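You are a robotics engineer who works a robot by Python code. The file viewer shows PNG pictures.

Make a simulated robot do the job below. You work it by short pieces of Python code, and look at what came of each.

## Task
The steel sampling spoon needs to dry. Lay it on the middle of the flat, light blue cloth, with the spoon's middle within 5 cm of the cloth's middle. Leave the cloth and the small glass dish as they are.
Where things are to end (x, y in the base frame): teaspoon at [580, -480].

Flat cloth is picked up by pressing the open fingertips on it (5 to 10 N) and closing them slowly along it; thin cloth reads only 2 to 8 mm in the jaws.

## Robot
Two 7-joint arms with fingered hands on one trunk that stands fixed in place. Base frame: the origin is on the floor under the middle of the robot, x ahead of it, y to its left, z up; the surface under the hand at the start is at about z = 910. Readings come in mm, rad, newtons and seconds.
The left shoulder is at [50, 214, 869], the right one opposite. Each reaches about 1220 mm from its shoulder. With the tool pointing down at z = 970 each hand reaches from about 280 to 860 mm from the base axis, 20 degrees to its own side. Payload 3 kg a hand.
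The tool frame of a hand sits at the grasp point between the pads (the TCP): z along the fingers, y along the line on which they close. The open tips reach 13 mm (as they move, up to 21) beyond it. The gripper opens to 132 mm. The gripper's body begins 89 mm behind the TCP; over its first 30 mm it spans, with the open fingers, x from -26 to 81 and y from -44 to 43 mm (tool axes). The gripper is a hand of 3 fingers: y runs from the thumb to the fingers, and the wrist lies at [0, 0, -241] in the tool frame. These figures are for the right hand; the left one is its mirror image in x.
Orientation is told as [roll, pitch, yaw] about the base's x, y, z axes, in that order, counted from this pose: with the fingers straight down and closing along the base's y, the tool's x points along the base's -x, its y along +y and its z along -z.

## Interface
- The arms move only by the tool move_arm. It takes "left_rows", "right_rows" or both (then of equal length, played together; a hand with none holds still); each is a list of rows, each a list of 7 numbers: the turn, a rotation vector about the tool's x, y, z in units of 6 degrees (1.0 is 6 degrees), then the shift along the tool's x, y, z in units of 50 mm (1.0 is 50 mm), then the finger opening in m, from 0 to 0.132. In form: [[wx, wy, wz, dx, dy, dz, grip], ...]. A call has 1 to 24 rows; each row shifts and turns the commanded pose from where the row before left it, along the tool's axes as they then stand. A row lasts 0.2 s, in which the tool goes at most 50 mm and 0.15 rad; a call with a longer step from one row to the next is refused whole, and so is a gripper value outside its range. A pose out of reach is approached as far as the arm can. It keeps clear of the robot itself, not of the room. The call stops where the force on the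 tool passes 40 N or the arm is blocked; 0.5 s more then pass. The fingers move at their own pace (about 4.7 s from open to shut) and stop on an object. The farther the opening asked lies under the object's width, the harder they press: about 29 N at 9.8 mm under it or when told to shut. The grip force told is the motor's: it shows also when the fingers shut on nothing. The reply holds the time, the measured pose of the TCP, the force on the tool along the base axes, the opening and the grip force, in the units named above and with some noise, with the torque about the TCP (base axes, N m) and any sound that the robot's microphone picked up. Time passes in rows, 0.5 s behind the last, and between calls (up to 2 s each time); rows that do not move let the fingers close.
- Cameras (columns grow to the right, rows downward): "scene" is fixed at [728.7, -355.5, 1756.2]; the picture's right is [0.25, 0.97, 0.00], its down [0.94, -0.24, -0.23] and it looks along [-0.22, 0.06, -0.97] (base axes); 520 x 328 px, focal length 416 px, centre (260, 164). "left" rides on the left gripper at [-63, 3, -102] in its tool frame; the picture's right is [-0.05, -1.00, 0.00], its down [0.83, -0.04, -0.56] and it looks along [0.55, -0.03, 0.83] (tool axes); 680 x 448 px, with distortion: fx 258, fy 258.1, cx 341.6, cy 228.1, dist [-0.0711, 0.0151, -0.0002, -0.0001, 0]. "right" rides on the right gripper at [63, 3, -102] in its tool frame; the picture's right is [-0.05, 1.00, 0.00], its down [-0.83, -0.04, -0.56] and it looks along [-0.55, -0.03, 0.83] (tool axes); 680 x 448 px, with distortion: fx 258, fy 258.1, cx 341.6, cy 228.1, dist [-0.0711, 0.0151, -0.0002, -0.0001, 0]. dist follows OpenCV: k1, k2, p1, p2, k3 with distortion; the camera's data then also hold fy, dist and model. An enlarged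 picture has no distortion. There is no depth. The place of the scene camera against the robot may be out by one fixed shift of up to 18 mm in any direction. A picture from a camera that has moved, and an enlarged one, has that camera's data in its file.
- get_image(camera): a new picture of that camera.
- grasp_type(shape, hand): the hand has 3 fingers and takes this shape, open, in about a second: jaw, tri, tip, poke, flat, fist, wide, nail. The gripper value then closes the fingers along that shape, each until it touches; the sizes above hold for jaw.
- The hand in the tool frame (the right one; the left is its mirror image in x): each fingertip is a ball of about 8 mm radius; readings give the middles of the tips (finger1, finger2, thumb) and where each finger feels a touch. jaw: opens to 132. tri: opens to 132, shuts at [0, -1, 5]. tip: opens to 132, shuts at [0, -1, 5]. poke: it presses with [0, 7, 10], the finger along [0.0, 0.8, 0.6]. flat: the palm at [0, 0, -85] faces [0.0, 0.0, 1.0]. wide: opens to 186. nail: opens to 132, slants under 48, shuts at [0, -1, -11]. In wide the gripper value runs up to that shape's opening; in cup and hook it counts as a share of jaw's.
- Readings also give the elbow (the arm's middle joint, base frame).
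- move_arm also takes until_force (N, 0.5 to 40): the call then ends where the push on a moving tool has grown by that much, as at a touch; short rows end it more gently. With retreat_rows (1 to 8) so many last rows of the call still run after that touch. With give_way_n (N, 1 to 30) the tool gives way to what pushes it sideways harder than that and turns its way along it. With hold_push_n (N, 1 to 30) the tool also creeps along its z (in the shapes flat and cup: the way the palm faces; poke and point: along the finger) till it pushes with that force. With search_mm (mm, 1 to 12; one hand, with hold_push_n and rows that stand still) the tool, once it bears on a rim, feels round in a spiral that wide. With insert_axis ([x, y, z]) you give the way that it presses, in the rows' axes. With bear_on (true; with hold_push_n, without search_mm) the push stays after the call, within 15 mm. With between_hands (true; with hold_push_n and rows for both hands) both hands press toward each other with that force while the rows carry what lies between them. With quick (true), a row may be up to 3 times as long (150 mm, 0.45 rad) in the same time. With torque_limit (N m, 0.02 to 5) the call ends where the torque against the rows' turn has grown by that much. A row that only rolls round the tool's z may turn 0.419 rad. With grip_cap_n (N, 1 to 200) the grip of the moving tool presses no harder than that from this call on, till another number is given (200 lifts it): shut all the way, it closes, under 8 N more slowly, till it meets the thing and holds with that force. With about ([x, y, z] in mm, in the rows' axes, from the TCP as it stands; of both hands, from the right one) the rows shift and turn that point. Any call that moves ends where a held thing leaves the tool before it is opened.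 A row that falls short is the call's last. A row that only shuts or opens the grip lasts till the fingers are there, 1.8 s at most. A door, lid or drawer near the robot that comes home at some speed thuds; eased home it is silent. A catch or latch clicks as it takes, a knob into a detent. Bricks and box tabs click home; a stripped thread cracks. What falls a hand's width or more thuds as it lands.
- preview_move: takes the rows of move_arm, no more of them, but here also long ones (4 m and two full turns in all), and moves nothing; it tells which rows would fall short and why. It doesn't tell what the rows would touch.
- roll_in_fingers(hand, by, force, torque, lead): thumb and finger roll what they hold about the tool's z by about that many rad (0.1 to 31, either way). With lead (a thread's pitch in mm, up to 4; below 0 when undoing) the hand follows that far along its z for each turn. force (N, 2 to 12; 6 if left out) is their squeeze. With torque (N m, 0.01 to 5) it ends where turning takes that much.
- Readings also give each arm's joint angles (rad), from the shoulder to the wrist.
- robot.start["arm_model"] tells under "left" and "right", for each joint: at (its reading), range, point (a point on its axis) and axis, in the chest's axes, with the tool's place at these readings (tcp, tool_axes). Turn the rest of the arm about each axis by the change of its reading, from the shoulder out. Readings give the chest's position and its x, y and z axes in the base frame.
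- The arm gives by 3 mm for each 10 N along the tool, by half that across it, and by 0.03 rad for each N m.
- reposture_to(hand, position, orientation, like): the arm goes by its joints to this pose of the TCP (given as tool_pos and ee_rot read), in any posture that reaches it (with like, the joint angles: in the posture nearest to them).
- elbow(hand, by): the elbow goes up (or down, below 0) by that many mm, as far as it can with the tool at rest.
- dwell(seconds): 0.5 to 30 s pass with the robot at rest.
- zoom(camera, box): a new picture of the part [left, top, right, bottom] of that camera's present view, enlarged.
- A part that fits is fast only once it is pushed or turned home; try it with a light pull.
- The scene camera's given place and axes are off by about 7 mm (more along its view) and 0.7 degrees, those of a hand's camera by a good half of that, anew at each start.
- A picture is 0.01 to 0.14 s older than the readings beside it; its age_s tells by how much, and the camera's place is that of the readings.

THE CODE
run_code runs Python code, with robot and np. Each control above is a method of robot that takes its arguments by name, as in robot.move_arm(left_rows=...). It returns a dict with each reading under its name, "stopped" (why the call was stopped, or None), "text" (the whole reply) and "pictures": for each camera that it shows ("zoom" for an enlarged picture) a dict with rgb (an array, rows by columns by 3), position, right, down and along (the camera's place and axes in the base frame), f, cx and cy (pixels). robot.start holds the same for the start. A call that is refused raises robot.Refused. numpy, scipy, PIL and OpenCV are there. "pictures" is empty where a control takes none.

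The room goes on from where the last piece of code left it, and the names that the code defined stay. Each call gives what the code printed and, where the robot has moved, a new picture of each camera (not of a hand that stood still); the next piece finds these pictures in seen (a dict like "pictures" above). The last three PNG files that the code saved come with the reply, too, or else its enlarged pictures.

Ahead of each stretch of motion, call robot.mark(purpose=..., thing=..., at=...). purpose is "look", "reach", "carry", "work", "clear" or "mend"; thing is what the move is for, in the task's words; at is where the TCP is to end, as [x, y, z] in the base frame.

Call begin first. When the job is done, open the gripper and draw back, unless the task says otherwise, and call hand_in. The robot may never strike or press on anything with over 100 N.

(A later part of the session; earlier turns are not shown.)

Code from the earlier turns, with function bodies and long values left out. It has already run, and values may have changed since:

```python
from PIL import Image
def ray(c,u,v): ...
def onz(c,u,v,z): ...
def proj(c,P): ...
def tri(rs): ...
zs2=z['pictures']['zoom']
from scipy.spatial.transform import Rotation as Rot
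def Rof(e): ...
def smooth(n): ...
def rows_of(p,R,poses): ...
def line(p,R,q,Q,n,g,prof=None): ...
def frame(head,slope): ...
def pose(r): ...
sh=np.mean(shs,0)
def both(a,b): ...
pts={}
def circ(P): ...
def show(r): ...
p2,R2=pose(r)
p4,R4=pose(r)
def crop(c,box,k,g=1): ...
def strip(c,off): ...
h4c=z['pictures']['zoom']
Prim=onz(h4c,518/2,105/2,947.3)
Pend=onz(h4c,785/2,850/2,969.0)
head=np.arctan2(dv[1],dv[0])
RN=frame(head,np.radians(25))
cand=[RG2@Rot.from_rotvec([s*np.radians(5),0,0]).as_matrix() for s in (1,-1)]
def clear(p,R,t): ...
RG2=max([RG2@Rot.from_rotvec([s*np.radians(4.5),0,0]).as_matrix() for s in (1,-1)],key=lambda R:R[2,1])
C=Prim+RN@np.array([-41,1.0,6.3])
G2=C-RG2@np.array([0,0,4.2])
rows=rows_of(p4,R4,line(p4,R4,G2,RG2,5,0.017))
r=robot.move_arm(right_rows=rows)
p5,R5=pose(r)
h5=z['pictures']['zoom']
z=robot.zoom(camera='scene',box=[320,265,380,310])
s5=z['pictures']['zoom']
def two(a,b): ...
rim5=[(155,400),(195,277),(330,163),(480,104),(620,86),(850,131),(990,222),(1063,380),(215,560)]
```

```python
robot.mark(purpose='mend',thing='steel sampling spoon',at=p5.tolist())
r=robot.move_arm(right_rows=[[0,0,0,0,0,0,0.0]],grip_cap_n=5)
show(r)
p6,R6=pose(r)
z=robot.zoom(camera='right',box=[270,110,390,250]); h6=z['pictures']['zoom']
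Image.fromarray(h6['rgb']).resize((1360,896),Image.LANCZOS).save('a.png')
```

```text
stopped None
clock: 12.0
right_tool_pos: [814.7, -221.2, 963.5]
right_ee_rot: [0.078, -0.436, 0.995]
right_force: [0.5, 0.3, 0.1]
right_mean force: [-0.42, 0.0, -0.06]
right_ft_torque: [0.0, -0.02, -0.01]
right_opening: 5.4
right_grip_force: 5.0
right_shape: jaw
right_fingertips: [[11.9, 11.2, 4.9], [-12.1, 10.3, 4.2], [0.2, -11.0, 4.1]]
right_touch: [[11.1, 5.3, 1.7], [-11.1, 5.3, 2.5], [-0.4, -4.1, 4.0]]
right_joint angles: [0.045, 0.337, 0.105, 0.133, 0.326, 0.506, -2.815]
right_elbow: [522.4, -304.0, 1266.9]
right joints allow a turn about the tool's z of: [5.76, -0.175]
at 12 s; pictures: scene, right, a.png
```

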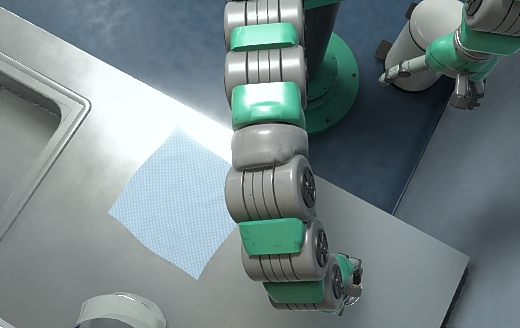

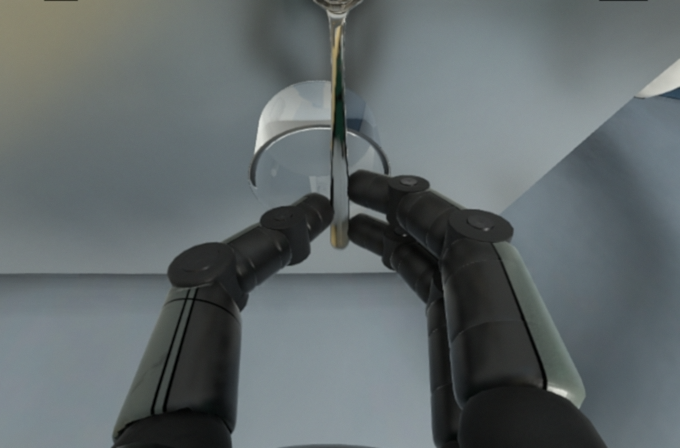

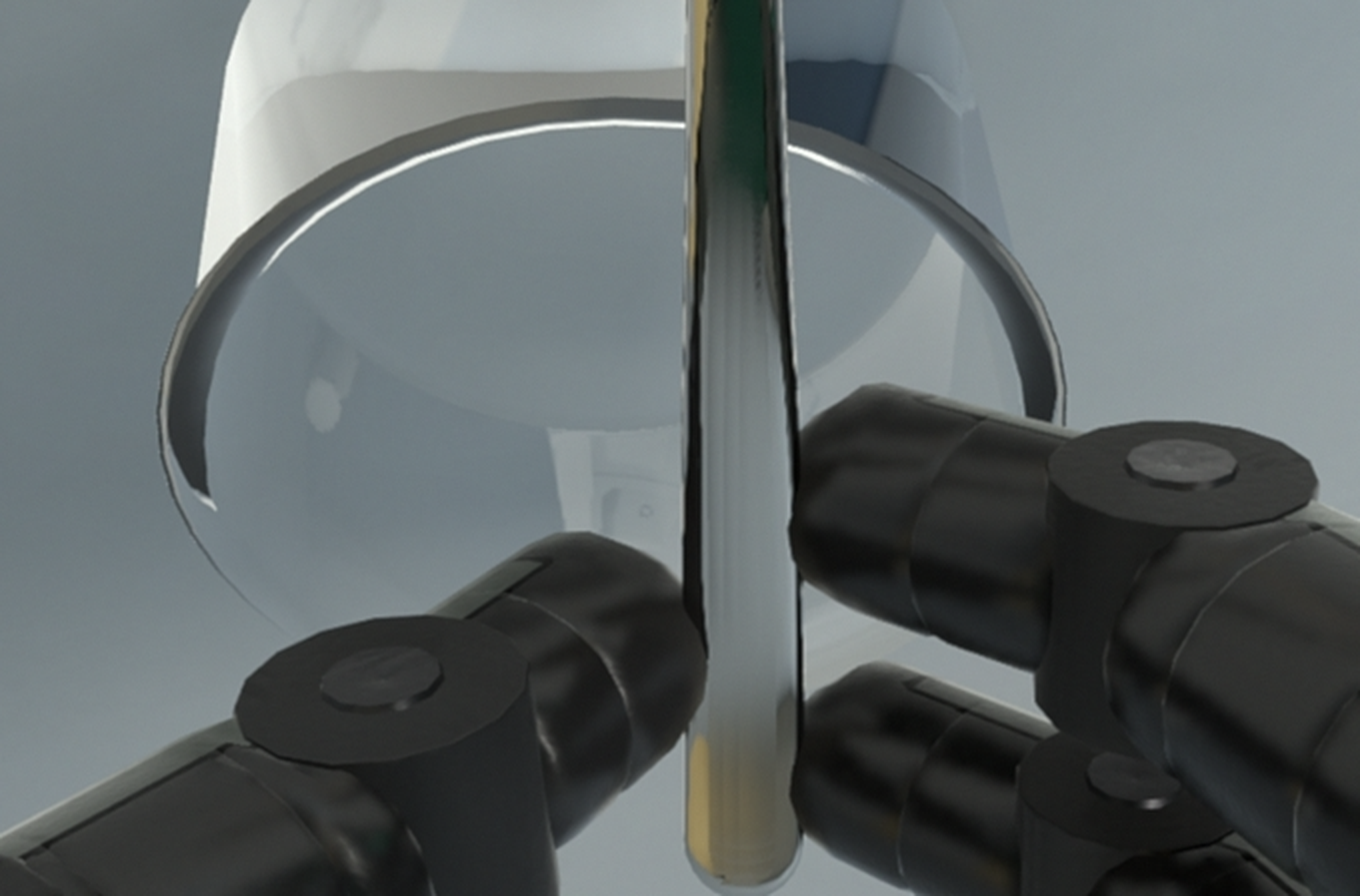

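```python
H6=seen['right']
L=p6+[0,0,28]
robot.mark(purpose='carry',thing='steel sampling spoon',at=L.tolist())
r=robot.move_arm(right_rows=rows_of(p6,R6,line(p6,R6,L,R6,5,0.0))); show(r)
p7,R7=pose(r)
z=robot.zoom(camera='right',box=[270,110,390,250]); h7=z['pictures']['zoom']
Image.fromarray(h7['rgb']).resize((1360,896),Image.LANCZOS).save('a.png')
```

```text
stopped None
clock: 13.4
right_tool_pos: [814.4, -223.3, 990.7]
right_ee_rot: [0.076, -0.436, 0.995]
right_force: [1.2, -0.9, -0.4]
right_ft_torque: [0.0, -0.01, 0.02]
right_opening: 0.0
right_grip_force: 4.7
right_shape: jaw
right_fingertips: [[12.4, 6.3, 5.3], [-11.7, 3.8, 5.1], [-0.3, -5.1, 3.9]]
right_joint angles: [0.045, 0.339, 0.103, 0.11, 0.328, 0.534, -2.784]
right_elbow: [520.5, -304.3, 1280.1]
right joints allow a turn about the tool's z of: [5.76, -0.175]
at 13 s; pictures: scene, right, a.png
```

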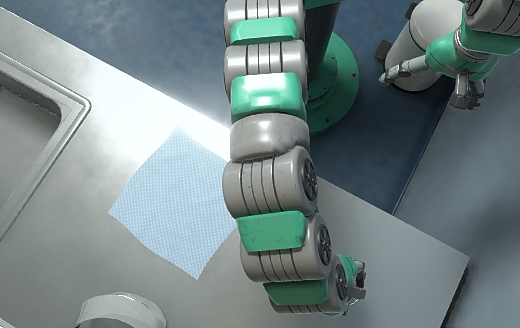

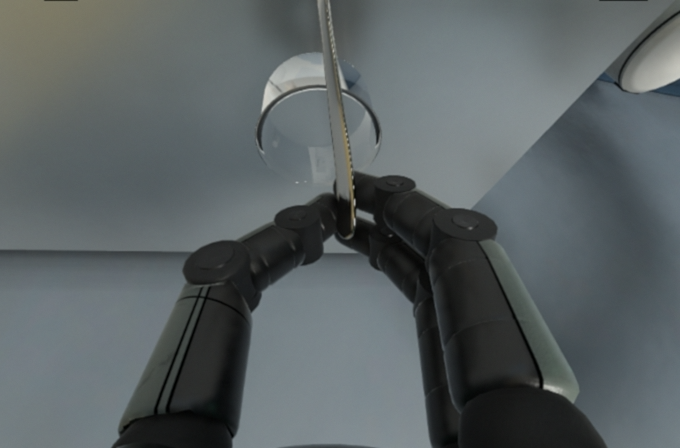

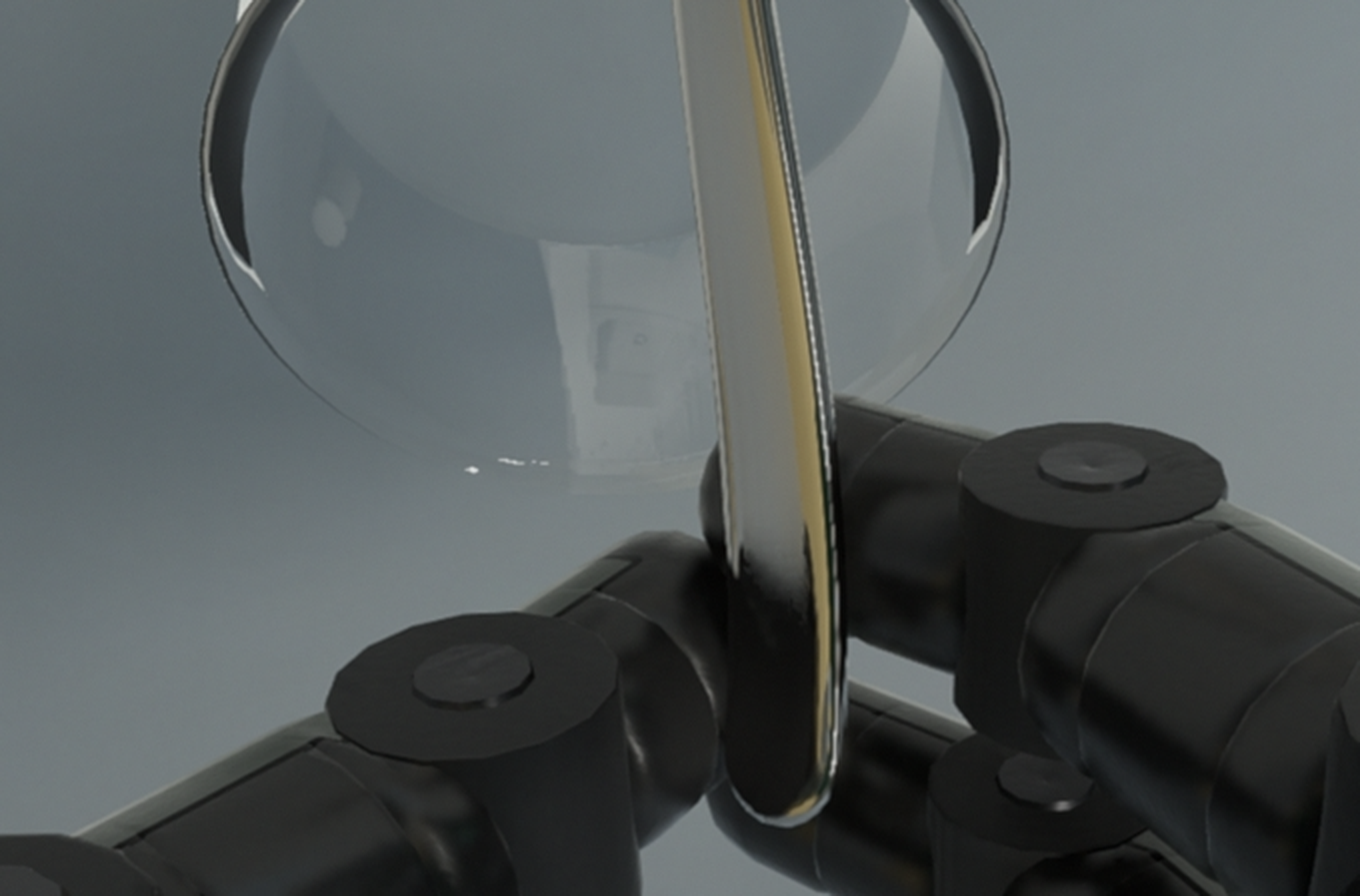

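```python
B=p7+[0,0,-28]
robot.mark(purpose='mend',thing='steel sampling spoon',at=B.tolist())
rows=rows_of(p7,R7,line(p7,R7,B,R7,7,0.0))+[[0,0,0,0,0,0,g] for g in (0.012,0.012,0.018,0.018)]
r=robot.move_arm(right_rows=rows); show(r)
p8,R8=pose(r)
z=robot.zoom(camera='right',box=[270,110,390,250]); h8=z['pictures']['zoom']
Image.fromarray(h8['rgb']).resize((1360,896),Image.LANCZOS).save('a.png')
z=robot.zoom(camera='right',box=[220,0,430,140]); h8b=z['pictures']['zoom']
Image.fromarray(h8b['rgb']).resize((1360,896),Image.LANCZOS).save('b.png')
```

```text
stopped None
clock: 16.5
right_tool_pos: [814.7, -223.8, 963.1]
right_ee_rot: [0.078, -0.436, 0.995]
right_force: [-0.4, 0.2, 0.4]
right_mean force: [-0.21, -0.08, 0.09]
right_ft_torque: [0.01, 0.0, 0.03]
right_opening: 18.1
right_grip_force: 0.0
right_shape: jaw
right_fingertips: [[11.9, 17.0, 4.6], [-12.3, 17.1, 5.4], [0.3, -18.7, 4.4]]
right_joint angles: [0.047, 0.339, 0.105, 0.131, 0.328, 0.506, -2.815]
right_elbow: [521.7, -303.1, 1266.8]
right joints allow a turn about the tool's z of: [5.76, -0.175]
at 17 s; pictures: scene, right, a.png, b.png
```

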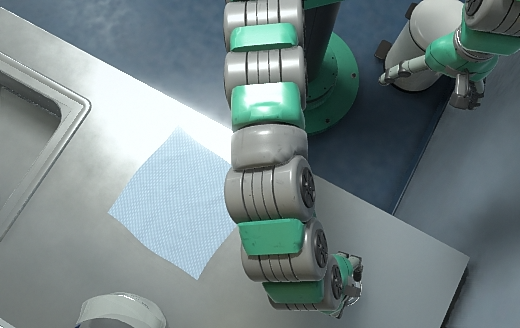

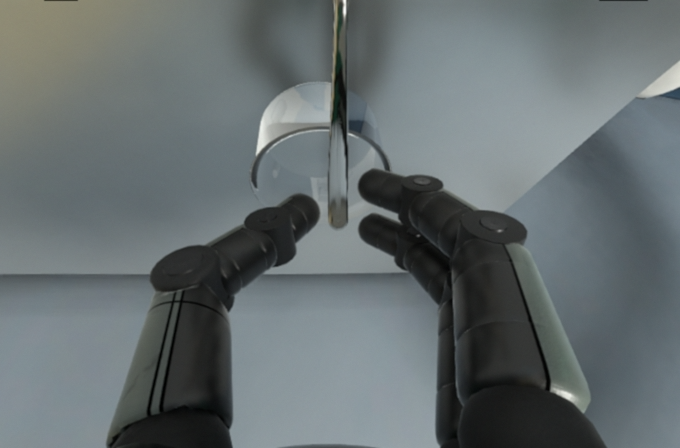

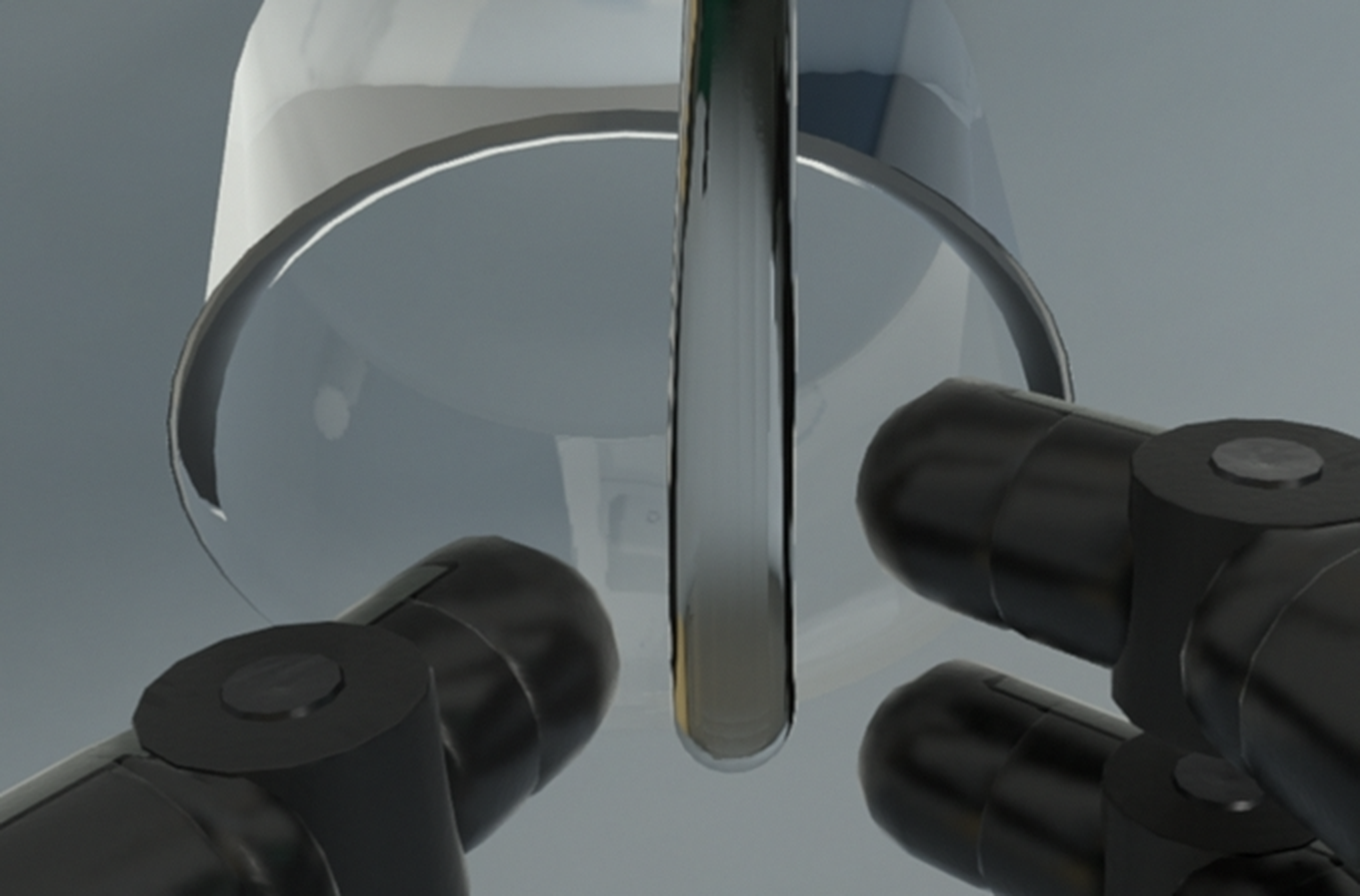

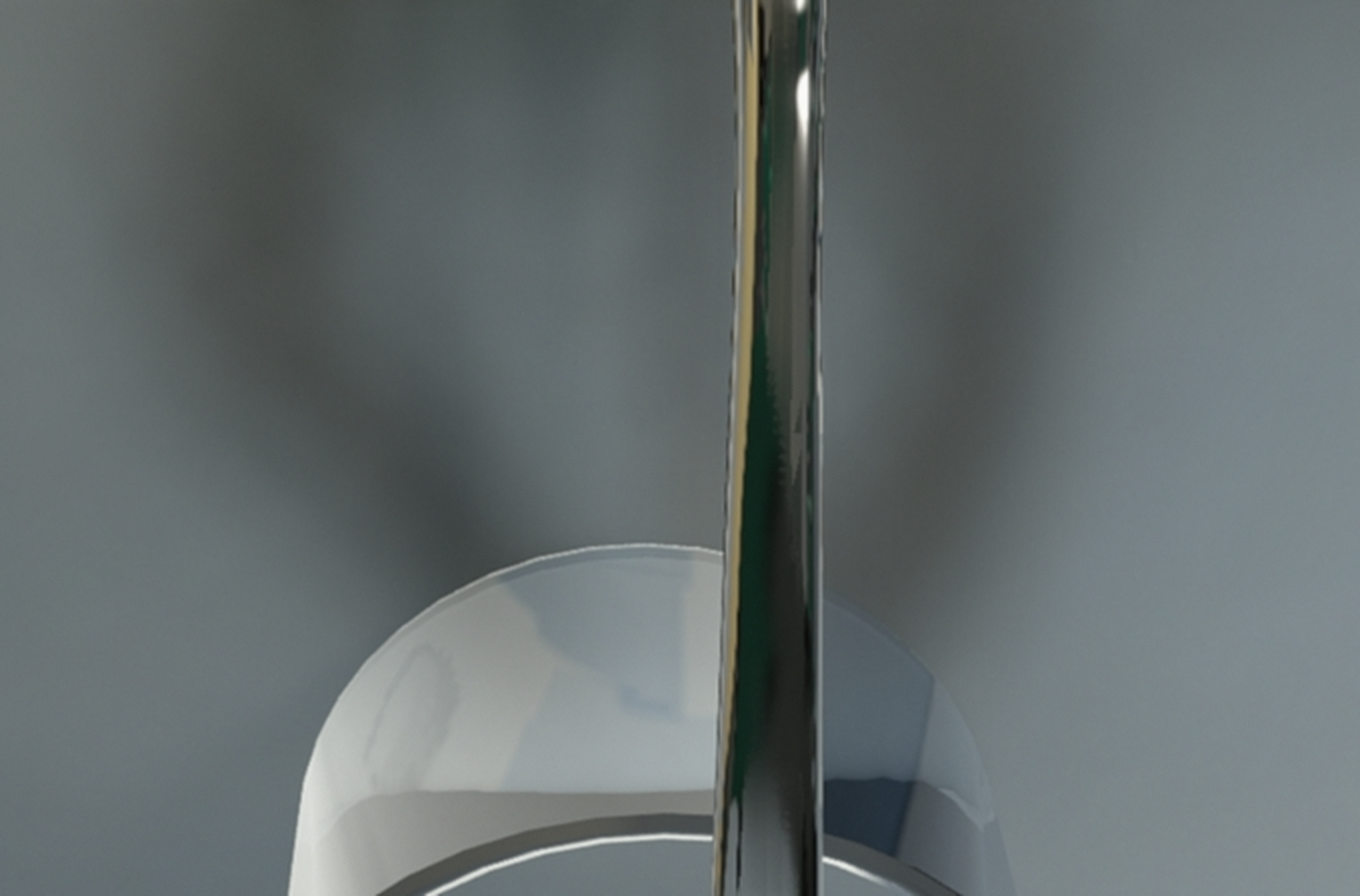

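```python
Prim=onz(h8,737/2,130/2,947.5); Pend=onz(h8,734/2,772/2,964.0)
dv=Pend-Prim; print(Prim,Pend,np.linalg.norm(dv),np.degrees(np.arctan2(dv[1],dv[0])))
Pn=onz(h8b,780/2,5/2,937.5); dv=Pend-Pn; head=np.arctan2(dv[1],dv[0]); print(Pn,np.linalg.norm(Pn-Prim),np.degrees(head))
for zz in (944,946): print(zz,circ([onz(h8,u/2,v/2,zz) for u,v in [(166,425),(205,299),(340,183),(480,127),(625,109),(877,160),(1000,243),(1073,395),(226,580)]]))
RH=frame(head,np.radians(14.5))
RG3=max([RH@Rot.from_rotvec([s*np.radians(1.5),0,0]).as_matrix() for s in (1,-1)],key=lambda R:R[2,1])
C=Prim+[0,0,0.4]+RH@np.array([25,1.3,0])
G3=C-RG3@np.array([0,0,4.0]); print(G3)
def bez(P,n,prof=None):
    from math import comb
    P=np.array(P,float); k=len(P)-1; t=np.linspace(0,1,400)[:,None]
    c=sum(comb(k,i)*t**i*(1-t)**(k-i)*P[i] for i in range(k+1))
    s=np.r_[0,np.cumsum(np.linalg.norm(np.diff(c,axis=0),axis=1))]; s/=s[-1]
    pr=smooth(n) if prof is None else prof
    return np.stack([np.interp(pr,s,c[:,j]) for j in range(3)],1),pr
def arc(P,R,Q,n,g,prof=None):
    c,pr=bez(P,n,prof); w=Rot.from_matrix(R.T@Q).as_rotvec()
    return [(q,R@Rot.from_rotvec(w*s).as_matrix(),g) for q,s in zip(c,pr)]
ps=arc([p8,p8-28*R8[:,2],G3-50*RG3[:,2],G3],R8,RG3,11,0.018)
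for q,Q,g in ps: print(q,[clear(q,Q,t)[1] for t in ([12,17,4.6],[-12,17,4.6],[0,-18.5,4])])
rows=rows_of(p8,R8,ps); print(robot.preview_move(right_rows=rows)['text'])
```

```text
[ 792.5 -256.4  947.5] [ 818.8 -220.8  964. ] 47.24125384694376 53.49372120551557
[ 770.8 -285.6  937.5] 37.694995527602615 53.4424310271607
944 (array([ 818.3, -232.3]), np.float64(33.679708879461025))
946 (array([ 817. , -234.2]), np.float64(32.869126234909444))
[ 776.5 -275.9  945.5]
[ 814.1 -225.   965.6] [np.float64(6.0), np.float64(14.8), np.float64(17.2)]
[ 811.6 -229.5  971.4] [np.float64(10.9), np.float64(20.8), np.float64(21.4)]
[ 806.7 -237.   977.2] [np.float64(16.2), np.float64(26.5), np.float64(23.7)]
[ 800.6 -245.7  980.9] [np.float64(21.1), np.float64(29.3), np.float64(23.9)]
[ 794.  -254.7  982.1] [np.float64(26.3), np.float64(29.7), np.float64(24.3)]
[ 787.3 -263.6  980.7] [np.float64(31.4), np.float64(28.8), np.float64(25.3)]
[ 781.2 -271.4  975.6] [np.float64(35.6), np.float64(26.7), np.float64(26.1)]
[ 777.1 -276.3  966.5] [np.float64(37.3), np.float64(22.5), np.float64(25.1)]
[ 775.8 -277.4  956. ] [np.float64(36.6), np.float64(17.4), np.float64(22.7)]
[ 776.2 -276.5  948.3] [np.float64(35.6), np.float64(14.2), np.float64(21.0)]
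[ 776.5 -275.9  945.5] [np.float64(35.3), np.float64(13.4), np.float64(20.5)]
every row is in reach
right fingertips at the last pose, as now bent (base frame): [[756.0, -273.0, 937.0], [770.0, -254.0, 943.0], [792.0, -284.0, 941.0]]
at 17 s; pictures: scene
```

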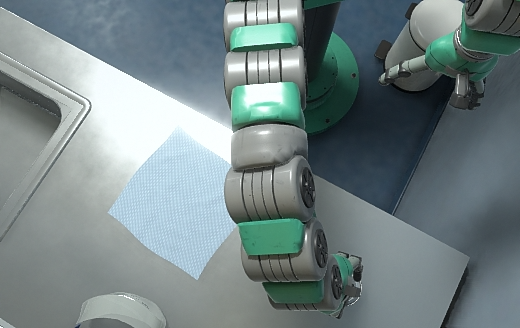

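```python
RH=frame(head,np.radians(14))
RG3=max([RH@Rot.from_rotvec([s*np.radians(1.5),0,0]).as_matrix() for s in (1,-1)],key=lambda R:R[2,1])
C=Prim+[0,0,0.2]+RH@np.array([27,1.3,0])
G3=C-RG3@np.array([0,0,4.0])
ps=arc([p8,p8-20*R8[:,2],G3-40*RG3[:,2],G3],R8,RG3,10,0.018)
robot.mark(purpose='mend',thing='steel sampling spoon',at=G3.tolist())
r=robot.move_arm(right_rows=rows_of(p8,R8,ps)); show(r)
p9,R9=pose(r); print(G3,R9.T@(G3-p9))
z=robot.zoom(camera='right',box=[240,60,440,310]); h9=z['pictures']['zoom']
Image.fromarray(h9['rgb']).resize((1360,896),Image.LANCZOS).save('a.png')
z=robot.zoom(camera='scene',box=[300,255,380,315]); s9=z['pictures']['zoom']
Image.fromarray(s9['rgb']).resize((1300,820),Image.LANCZOS).save('b.png')
print(proj(h9,Pend)*2,proj(h9,Prim)*2,proj(s9,Pend-sh)*2.5)
```

```text
stopped None
clock: 18.8
right_tool_pos: [774.9, -276.0, 944.8]
right_ee_rot: [0.018, -0.25, 0.939]
right_force: [1.2, -0.9, 0.2]
right_ft_torque: [-0.02, -0.03, -0.03]
right_opening: 17.9
right_grip_force: 0.0
right_shape: jaw
right_fingertips: [[11.9, 17.0, 4.6], [-12.3, 17.1, 5.4], [0.3, -18.7, 4.4]]
right_joint angles: [0.12, 0.298, 0.052, 0.19, 0.171, 0.464, -2.738]
right_elbow: [499.0, -299.2, 1292.7]
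right joints allow a turn about the tool's z of: [5.76, -0.175]
[ 775.3 -277.5  945. ] [ 0.9 -1.2 -0.5]
[696.5 929.9] [683.1 707.6] [801.8 431.2]
at 19 s; pictures: scene, right, a.png, b.png
```

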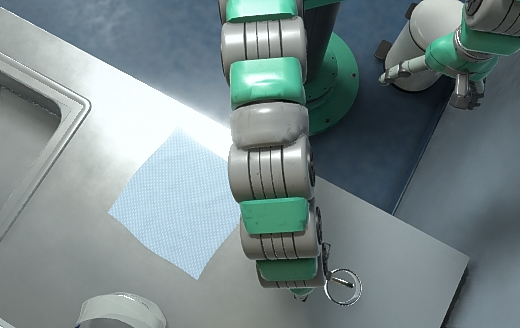

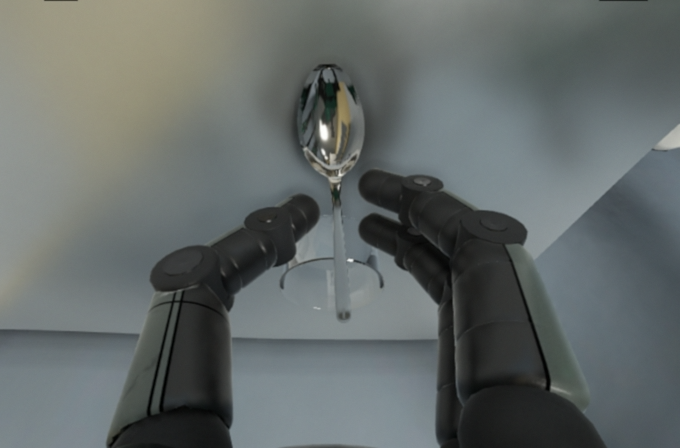

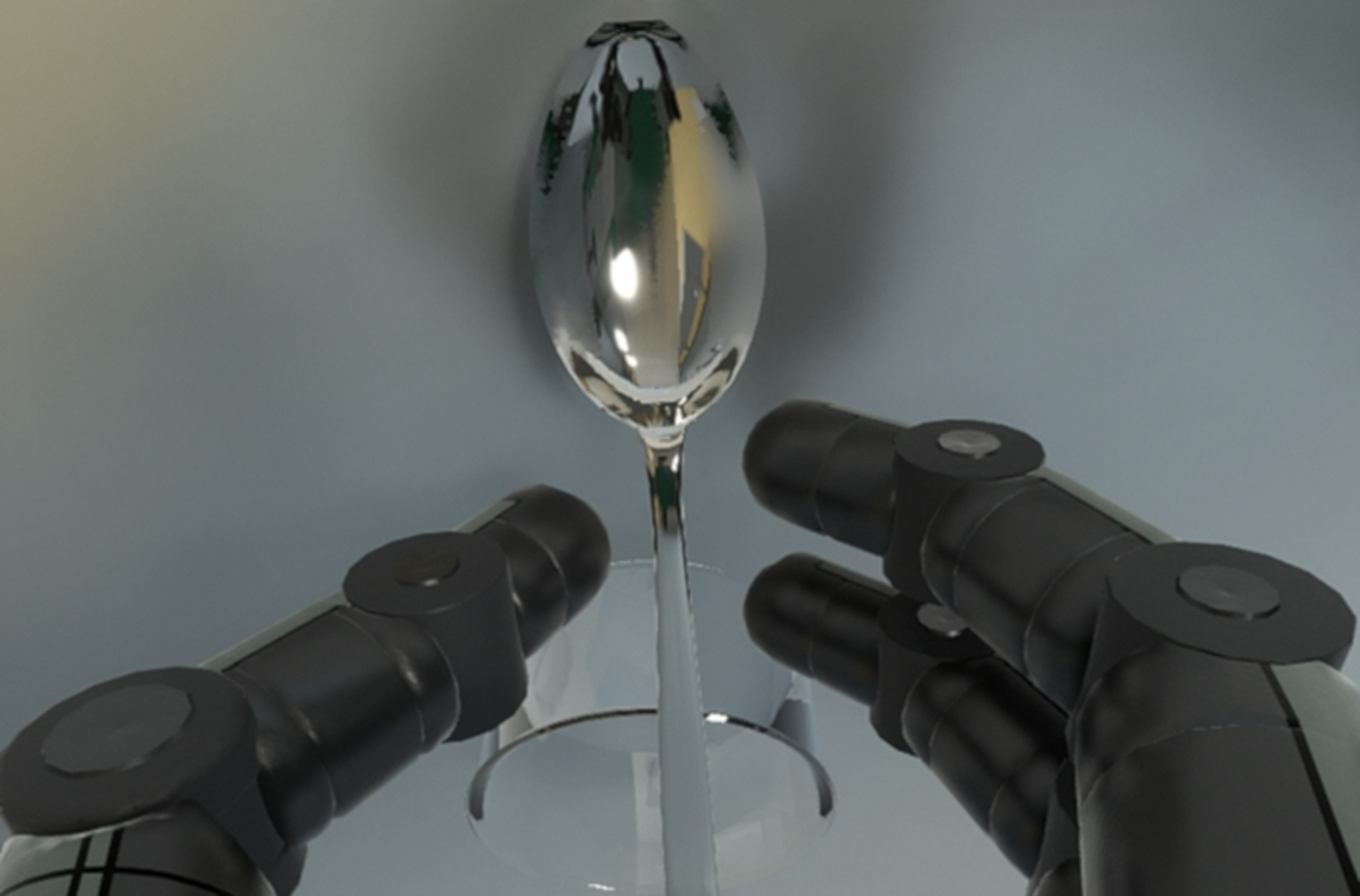

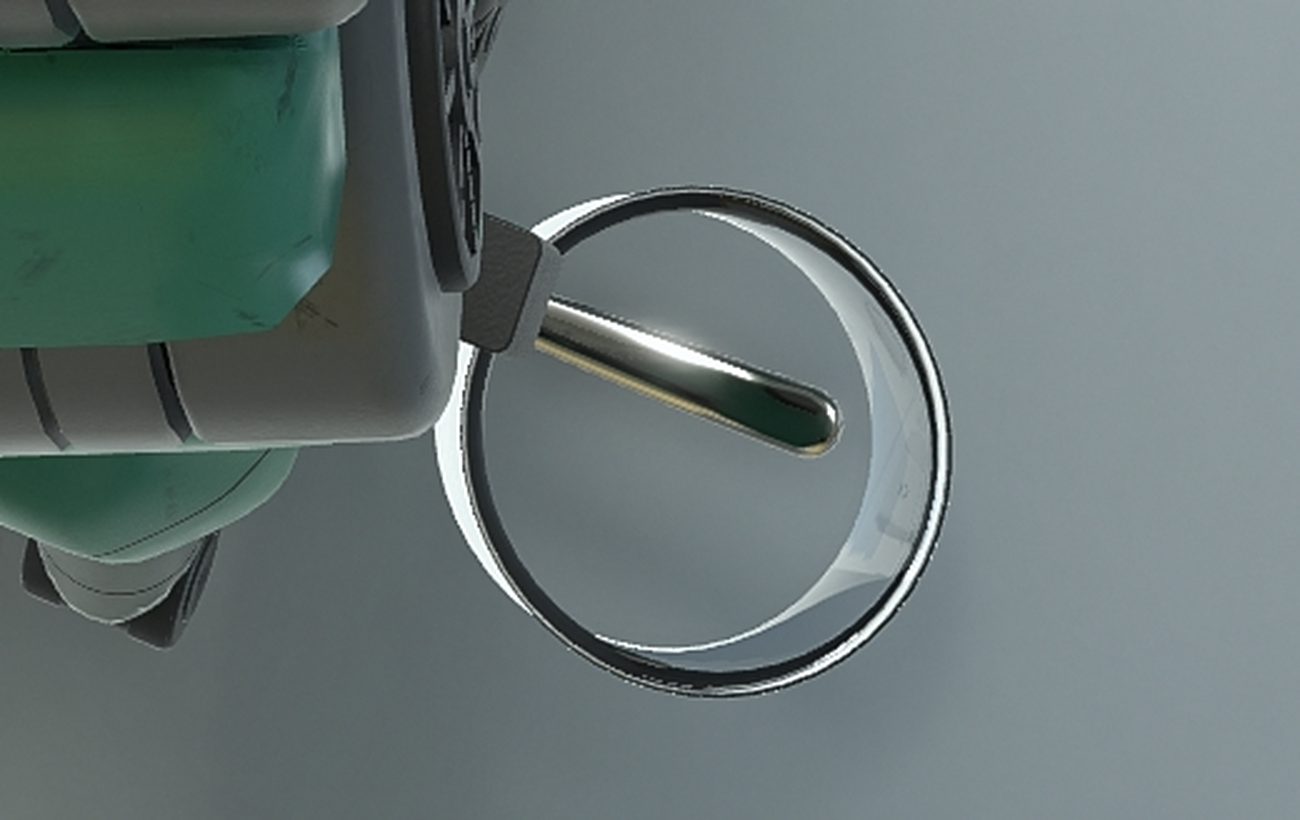

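```python
z=robot.zoom(camera='right',box=[270,220,410,335]); h9b=z['pictures']['zoom']
Image.fromarray(h9b['rgb']).resize((1360,896),Image.LANCZOS).save('a.png')
o,d=ray(s9,842/2.5,434/2.5); E8,e=tri([(o+sh,d),ray(h8,367,386)]); print('end via h8',E8,e,np.linalg.norm(E8-Prim))
E9,e=tri([(o+sh,d),ray(seen['right'],344,323)]); print('end via h9',E9,e,R9.T@(E9-p9))
for zz in (932,934.5,937):
    P=onz(h9,662/2,428/2,zz); print('neck',P,R9.T@(P-p9),np.linalg.norm(P-E8))
for zz in (912,915,918):
    P=onz(h9,635/2,20/2,zz); print('tip',P,R9.T@(P-p9),np.linalg.norm(P-E8),np.linalg.norm(onz(zs2,207/2.5,113/2.5,zz)+sh-pts['end']))
for zz in (944,946): print(zz,circ([onz(h9,u/2,v/2,zz) for u,v in [(466,800),(483,758),(560,718),(650,708),(745,719),(815,757),(836,802),(600,888)]]))
print(R9.T@(Prim-p9))
```

```text
end via h8 [ 821.4 -215.3  960.4] [np.float64(0.6275217618732467), np.float64(0.6275217618733796)] 51.878575668409624
end via h9 [ 821.4 -216.4  964. ] [np.float64(1.1198976438522534), np.float64(1.1198976438521822)] [-77.9  -2.3   0. ]
neck [ 768.6 -289.6  932. ] [17.4 -3.1  8.7] 95.43131426639698
neck [ 767.4 -291.   934.5] [18.6 -3.   5.8] 96.50312493609266
neck [ 766.3 -292.5  937. ] [19.7 -2.8  3. ] 97.66255668893662
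tip [ 744.5 -322.6  912. ] [62.  -3.3 18. ] 140.64632178360327 140.71267798566785
tip [ 743.9 -323.2  915. ] [62.  -3.2 14.9] 140.3846855548264 139.6826135154615
tip [ 743.4 -323.8  918. ] [62.  -3.  11.8] 140.19123224593162 138.71029928761294
944 (array([ 820.9, -230.5]), np.float64(33.895936117602204))
946 (array([ 818.6, -233.2]), np.float64(33.08984964631033))
[-26.1  -2.7   3.8]
at 19 s; pictures: a.png
```

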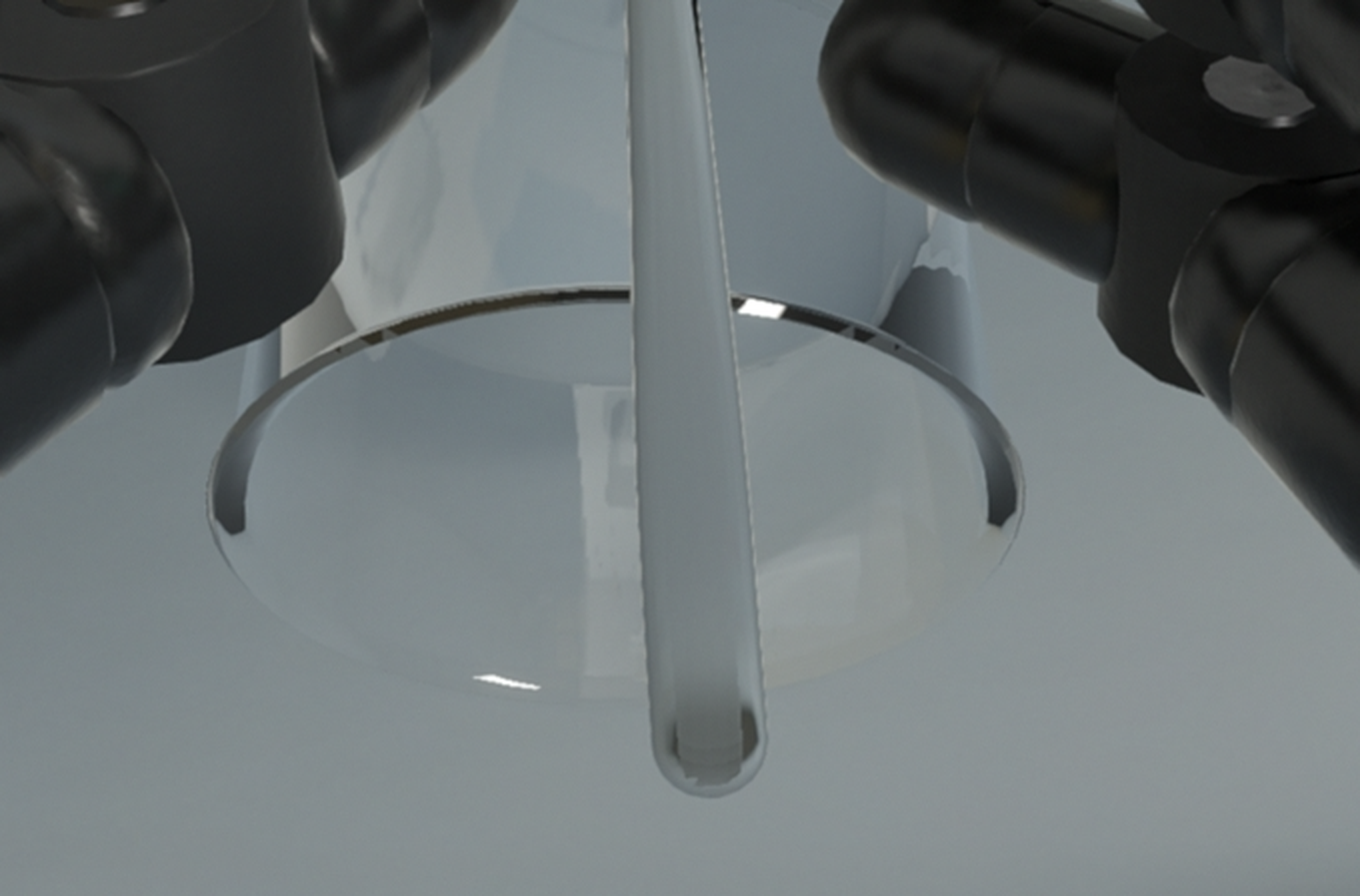

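```python
robot.mark(purpose='mend',thing='steel sampling spoon',at=(p9+R9@np.array([-3,-1,0])).tolist())
r=robot.move_arm(right_rows=[[0,0,0,-3/50,-1/50,0,0.014],[0,0,0,0,0,0,0.0]],grip_cap_n=5); show(r)
p10,R10=pose(r); print(R9.T@(p10-p9))
z=robot.zoom(camera='right',box=[270,130,400,270]); h10=z['pictures']['zoom']
Image.fromarray(h10['rgb']).resize((1360,896),Image.LANCZOS).save('a.png')
```

```text
stopped None
clock: 20.2
right_tool_pos: [779.2, -274.1, 945.0]
right_ee_rot: [0.018, -0.25, 0.94]
right_force: [-0.5, -0.3, 0.6]
right_ft_torque: [0.01, 0.02, -0.02]
right_opening: 4.3
right_grip_force: 5.1
right_shape: jaw
right_fingertips: [[12.2, 8.8, 4.7], [-12.2, 9.9, 4.4], [-0.4, -10.0, 3.3]]
right_touch: [[10.7, 2.0, 5.3], [-12.0, 2.3, 4.2], [-0.2, -3.6, 4.3]]
right_joint angles: [0.117, 0.304, 0.051, 0.185, 0.173, 0.469, -2.733]
right_elbow: [502.9, -302.5, 1290.0]
right joints allow a turn about the tool's z of: [5.76, -0.175]
[-4.  -2.4  0.8]
at 20 s; pictures: scene, right, a.png
```

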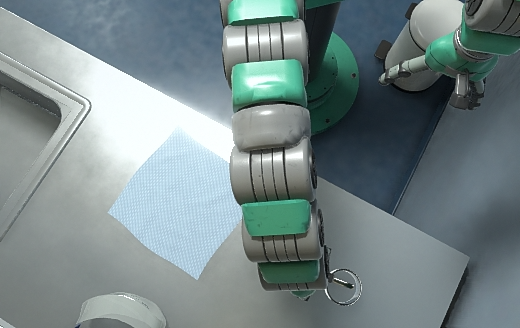

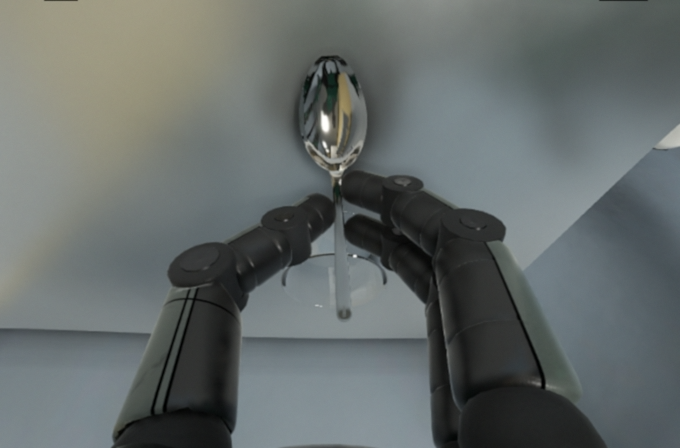

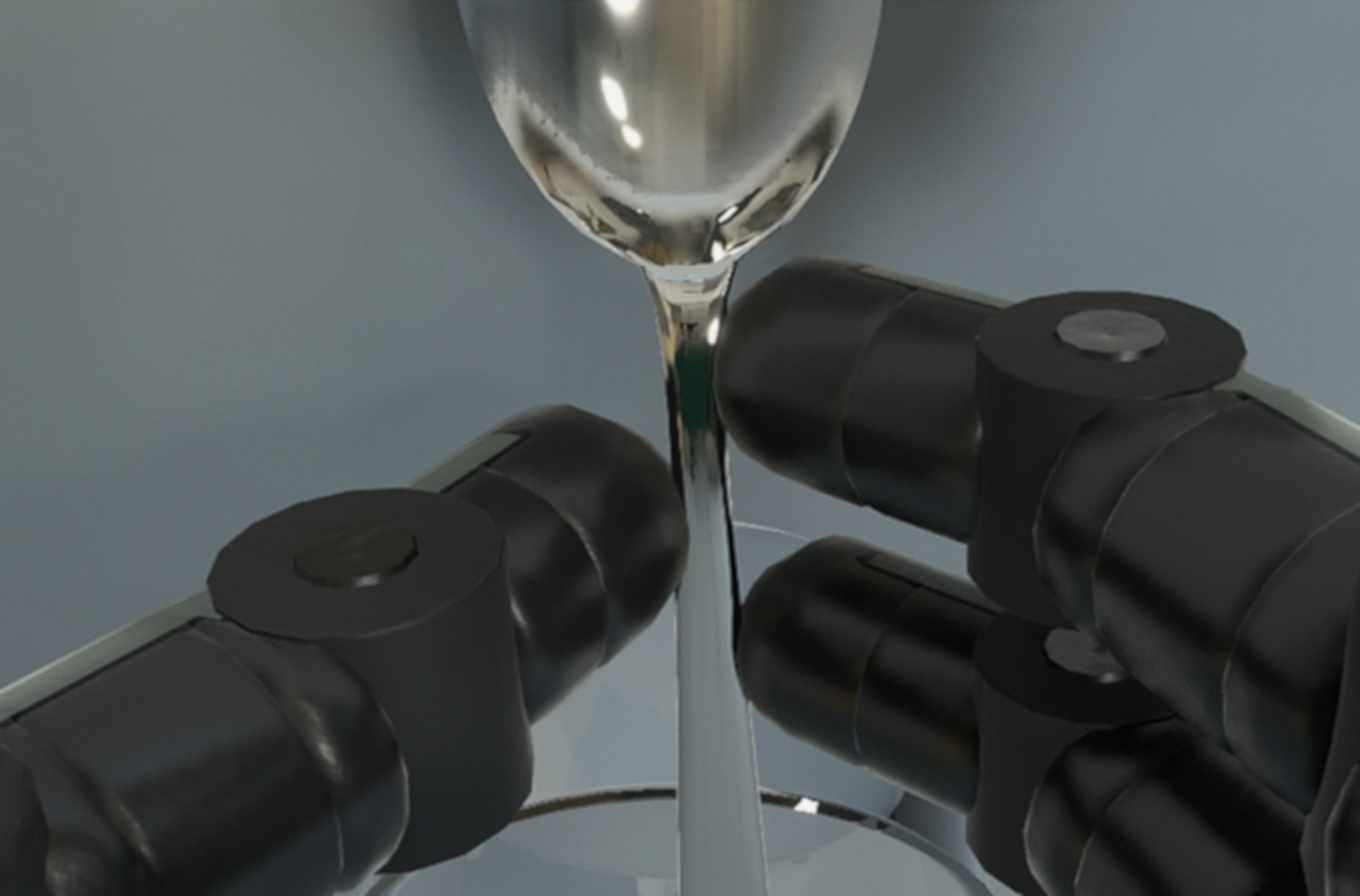

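```python
L=p10+[-3,-4,25]
robot.mark(purpose='carry',thing='steel sampling spoon',at=L.tolist())
r=robot.move_arm(right_rows=rows_of(p10,R10,line(p10,R10,L,R10,4,0.0))); show(r)
p11,R11=pose(r)
z=robot.zoom(camera='right',box=[270,130,400,270]); h11=z['pictures']['zoom']
Image.fromarray(h11['rgb']).resize((1360,896),Image.LANCZOS).save('a.png')
```

```text
stopped None
clock: 21.5
right_tool_pos: [775.6, -279.6, 971.2]
right_ee_rot: [0.018, -0.25, 0.94]
right_force: [-0.3, -0.8, -0.3]
right_ft_torque: [0.01, 0.01, -0.01]
right_opening: 4.0
right_grip_force: 5.1
right_shape: jaw
right_fingertips: [[12.2, 8.8, 4.7], [-12.1, 8.9, 4.9], [-0.4, -10.0, 3.3]]
right_touch: [[11.4, 1.5, 4.9], [-12.6, 3.1, 4.8], [-0.3, -3.2, 4.5]]
right_joint angles: [0.122, 0.297, 0.052, 0.173, 0.169, 0.49, -2.728]
right_elbow: [494.7, -302.3, 1303.8]
right joints allow a turn about the tool's z of: [5.76, -0.175]
at 21 s; pictures: scene, right, a.png
```

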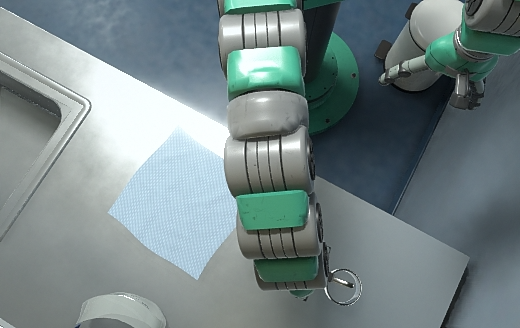

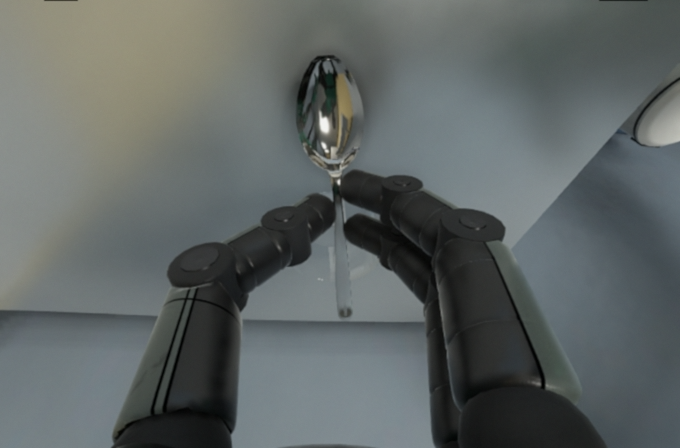

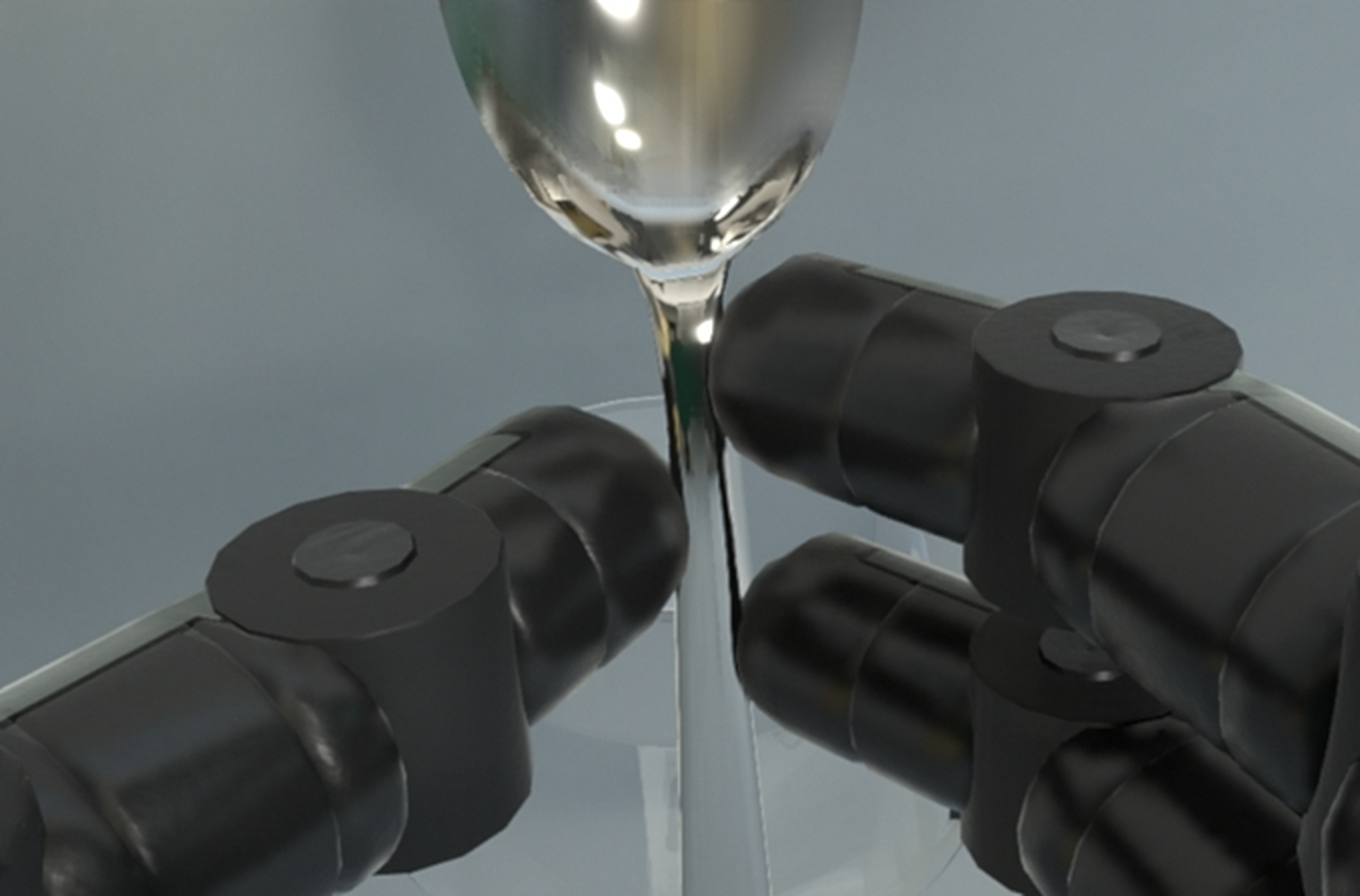

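```python
for hd in (40,30):
    RP=frame(np.radians(hd),np.radians(-8))
    T=np.array([578.5,-481.5,930.5])+4.5*np.r_[RP[:2,0],0]
    ps=arc([p11,p11+[-70,-70,8],T+[5,5,62],T],R11,RP,18,0.0)
    rows=rows_of(p11,R11,ps)
    print(hd,T,robot.preview_move(right_rows=rows+rows_of(T,RP,[(T+[0,0,120],RP,0.02)]))['text'])
for q,Q,g in ps: print(q,(q+Q@np.array([48,0,23]))[2].round(1),(q+Q@np.array([-55,0,7])))
```

```text
40 [ 575.1 -484.4  930.5] every row is in reach
right fingertips at the last pose, as now bent (base frame): [[559.0, -484.0, 1047.0], [577.0, -468.0, 1044.0], [580.0, -490.0, 1048.0]]
30 [ 574.6 -483.7  930.5] every row is in reach
right fingertips at the last pose, as now bent (base frame): [[558.0, -481.0, 1048.0], [579.0, -469.0, 1044.0], [578.0, -491.0, 1048.0]]
[ 773.3 -281.9  971.5] 937.5 [ 805.8 -237.5  978.1]
[ 766.6 -288.7  972.2] 938.7 [ 799.7 -244.7  978.1]
[ 756.1 -299.2  973.4] 940.7 [ 790.2 -255.8  978.2]
[ 742.9 -312.5  974.7] 943.0 [ 778.2 -269.9  978.2]
[ 728.2 -327.3  976. ] 945.5 [ 764.7 -285.7  978.1]
[ 713.3 -342.4  977.1] 947.8 [ 751.1 -301.8  977.6]
[ 698.4 -357.5  977.8] 949.7 [ 737.3 -318.   976.8]
[ 683.6 -372.6  978.2] 951.4 [ 723.6 -334.3  975.7]
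[ 668.7 -387.7  978.1] 952.5 [ 709.7 -350.6  974.1]
[ 653.9 -402.9  977.3] 953.1 [ 695.8 -367.1  971.8]
[ 639.1 -418.   975.8] 952.9 [ 681.9 -383.5  968.8]
[ 624.3 -433.   973.3] 951.6 [ 668.  -399.9  964.8]
[ 609.8 -447.9  969.2] 948.8 [ 654.2 -416.2  959.2]
[ 595.9 -462.1  962.8] 943.7 [ 641.  -431.9  951.3]
[ 584.4 -473.7  953.6] 935.7 [ 630.1 -444.9  940.8]
[ 577.5 -480.9  942.6] 925.7 [ 623.5 -453.1  928.9]
[ 575.  -483.3  933.7] 917.4 [ 621.3 -456.3  919.4]
[ 574.6 -483.7  930.5] 914.4 [ 621.  -457.   915.9]
at 21 s; pictures: scene
```

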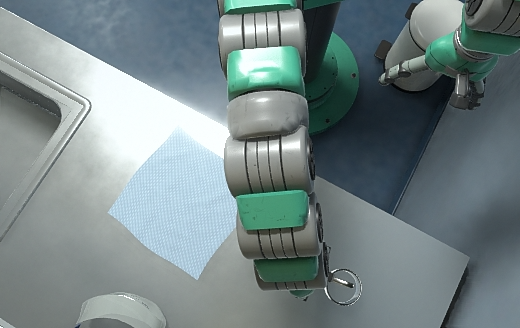

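```python
robot.mark(purpose='carry',thing='steel sampling spoon',at=T.tolist())
r=robot.move_arm(right_rows=rows); show(r)
p12,R12=pose(r)
z=robot.zoom(camera='right',box=[220,35,460,335]); h12=z['pictures']['zoom']
Image.fromarray(h12['rgb']).resize((1360,896),Image.LANCZOS).save('a.png')
```

```text
stopped None
clock: 25.5
right_tool_pos: [574.2, -483.1, 931.0]
right_ee_rot: [0.002, 0.143, 0.527]
right_force: [0.3, 0.0, -0.4]
right_ft_torque: [0.0, 0.02, -0.01]
right_opening: 2.8
right_grip_force: 5.1
right_shape: jaw
right_fingertips: [[12.2, 8.8, 4.7], [-12.1, 8.9, 4.9], [0.2, -10.5, 4.4]]
right_touch: [[12.9, 1.9, 5.9], [-12.4, 2.5, 4.8], [-0.1, -2.9, 5.1]]
right_joint angles: [0.407, 0.216, 0.003, 0.316, -0.124, 0.44, -2.471]
right_elbow: [411.4, -374.1, 1340.1]
right joints allow a turn about the tool's z of: [5.585, -0.524]
at 25 s; pictures: scene, right, a.png
```

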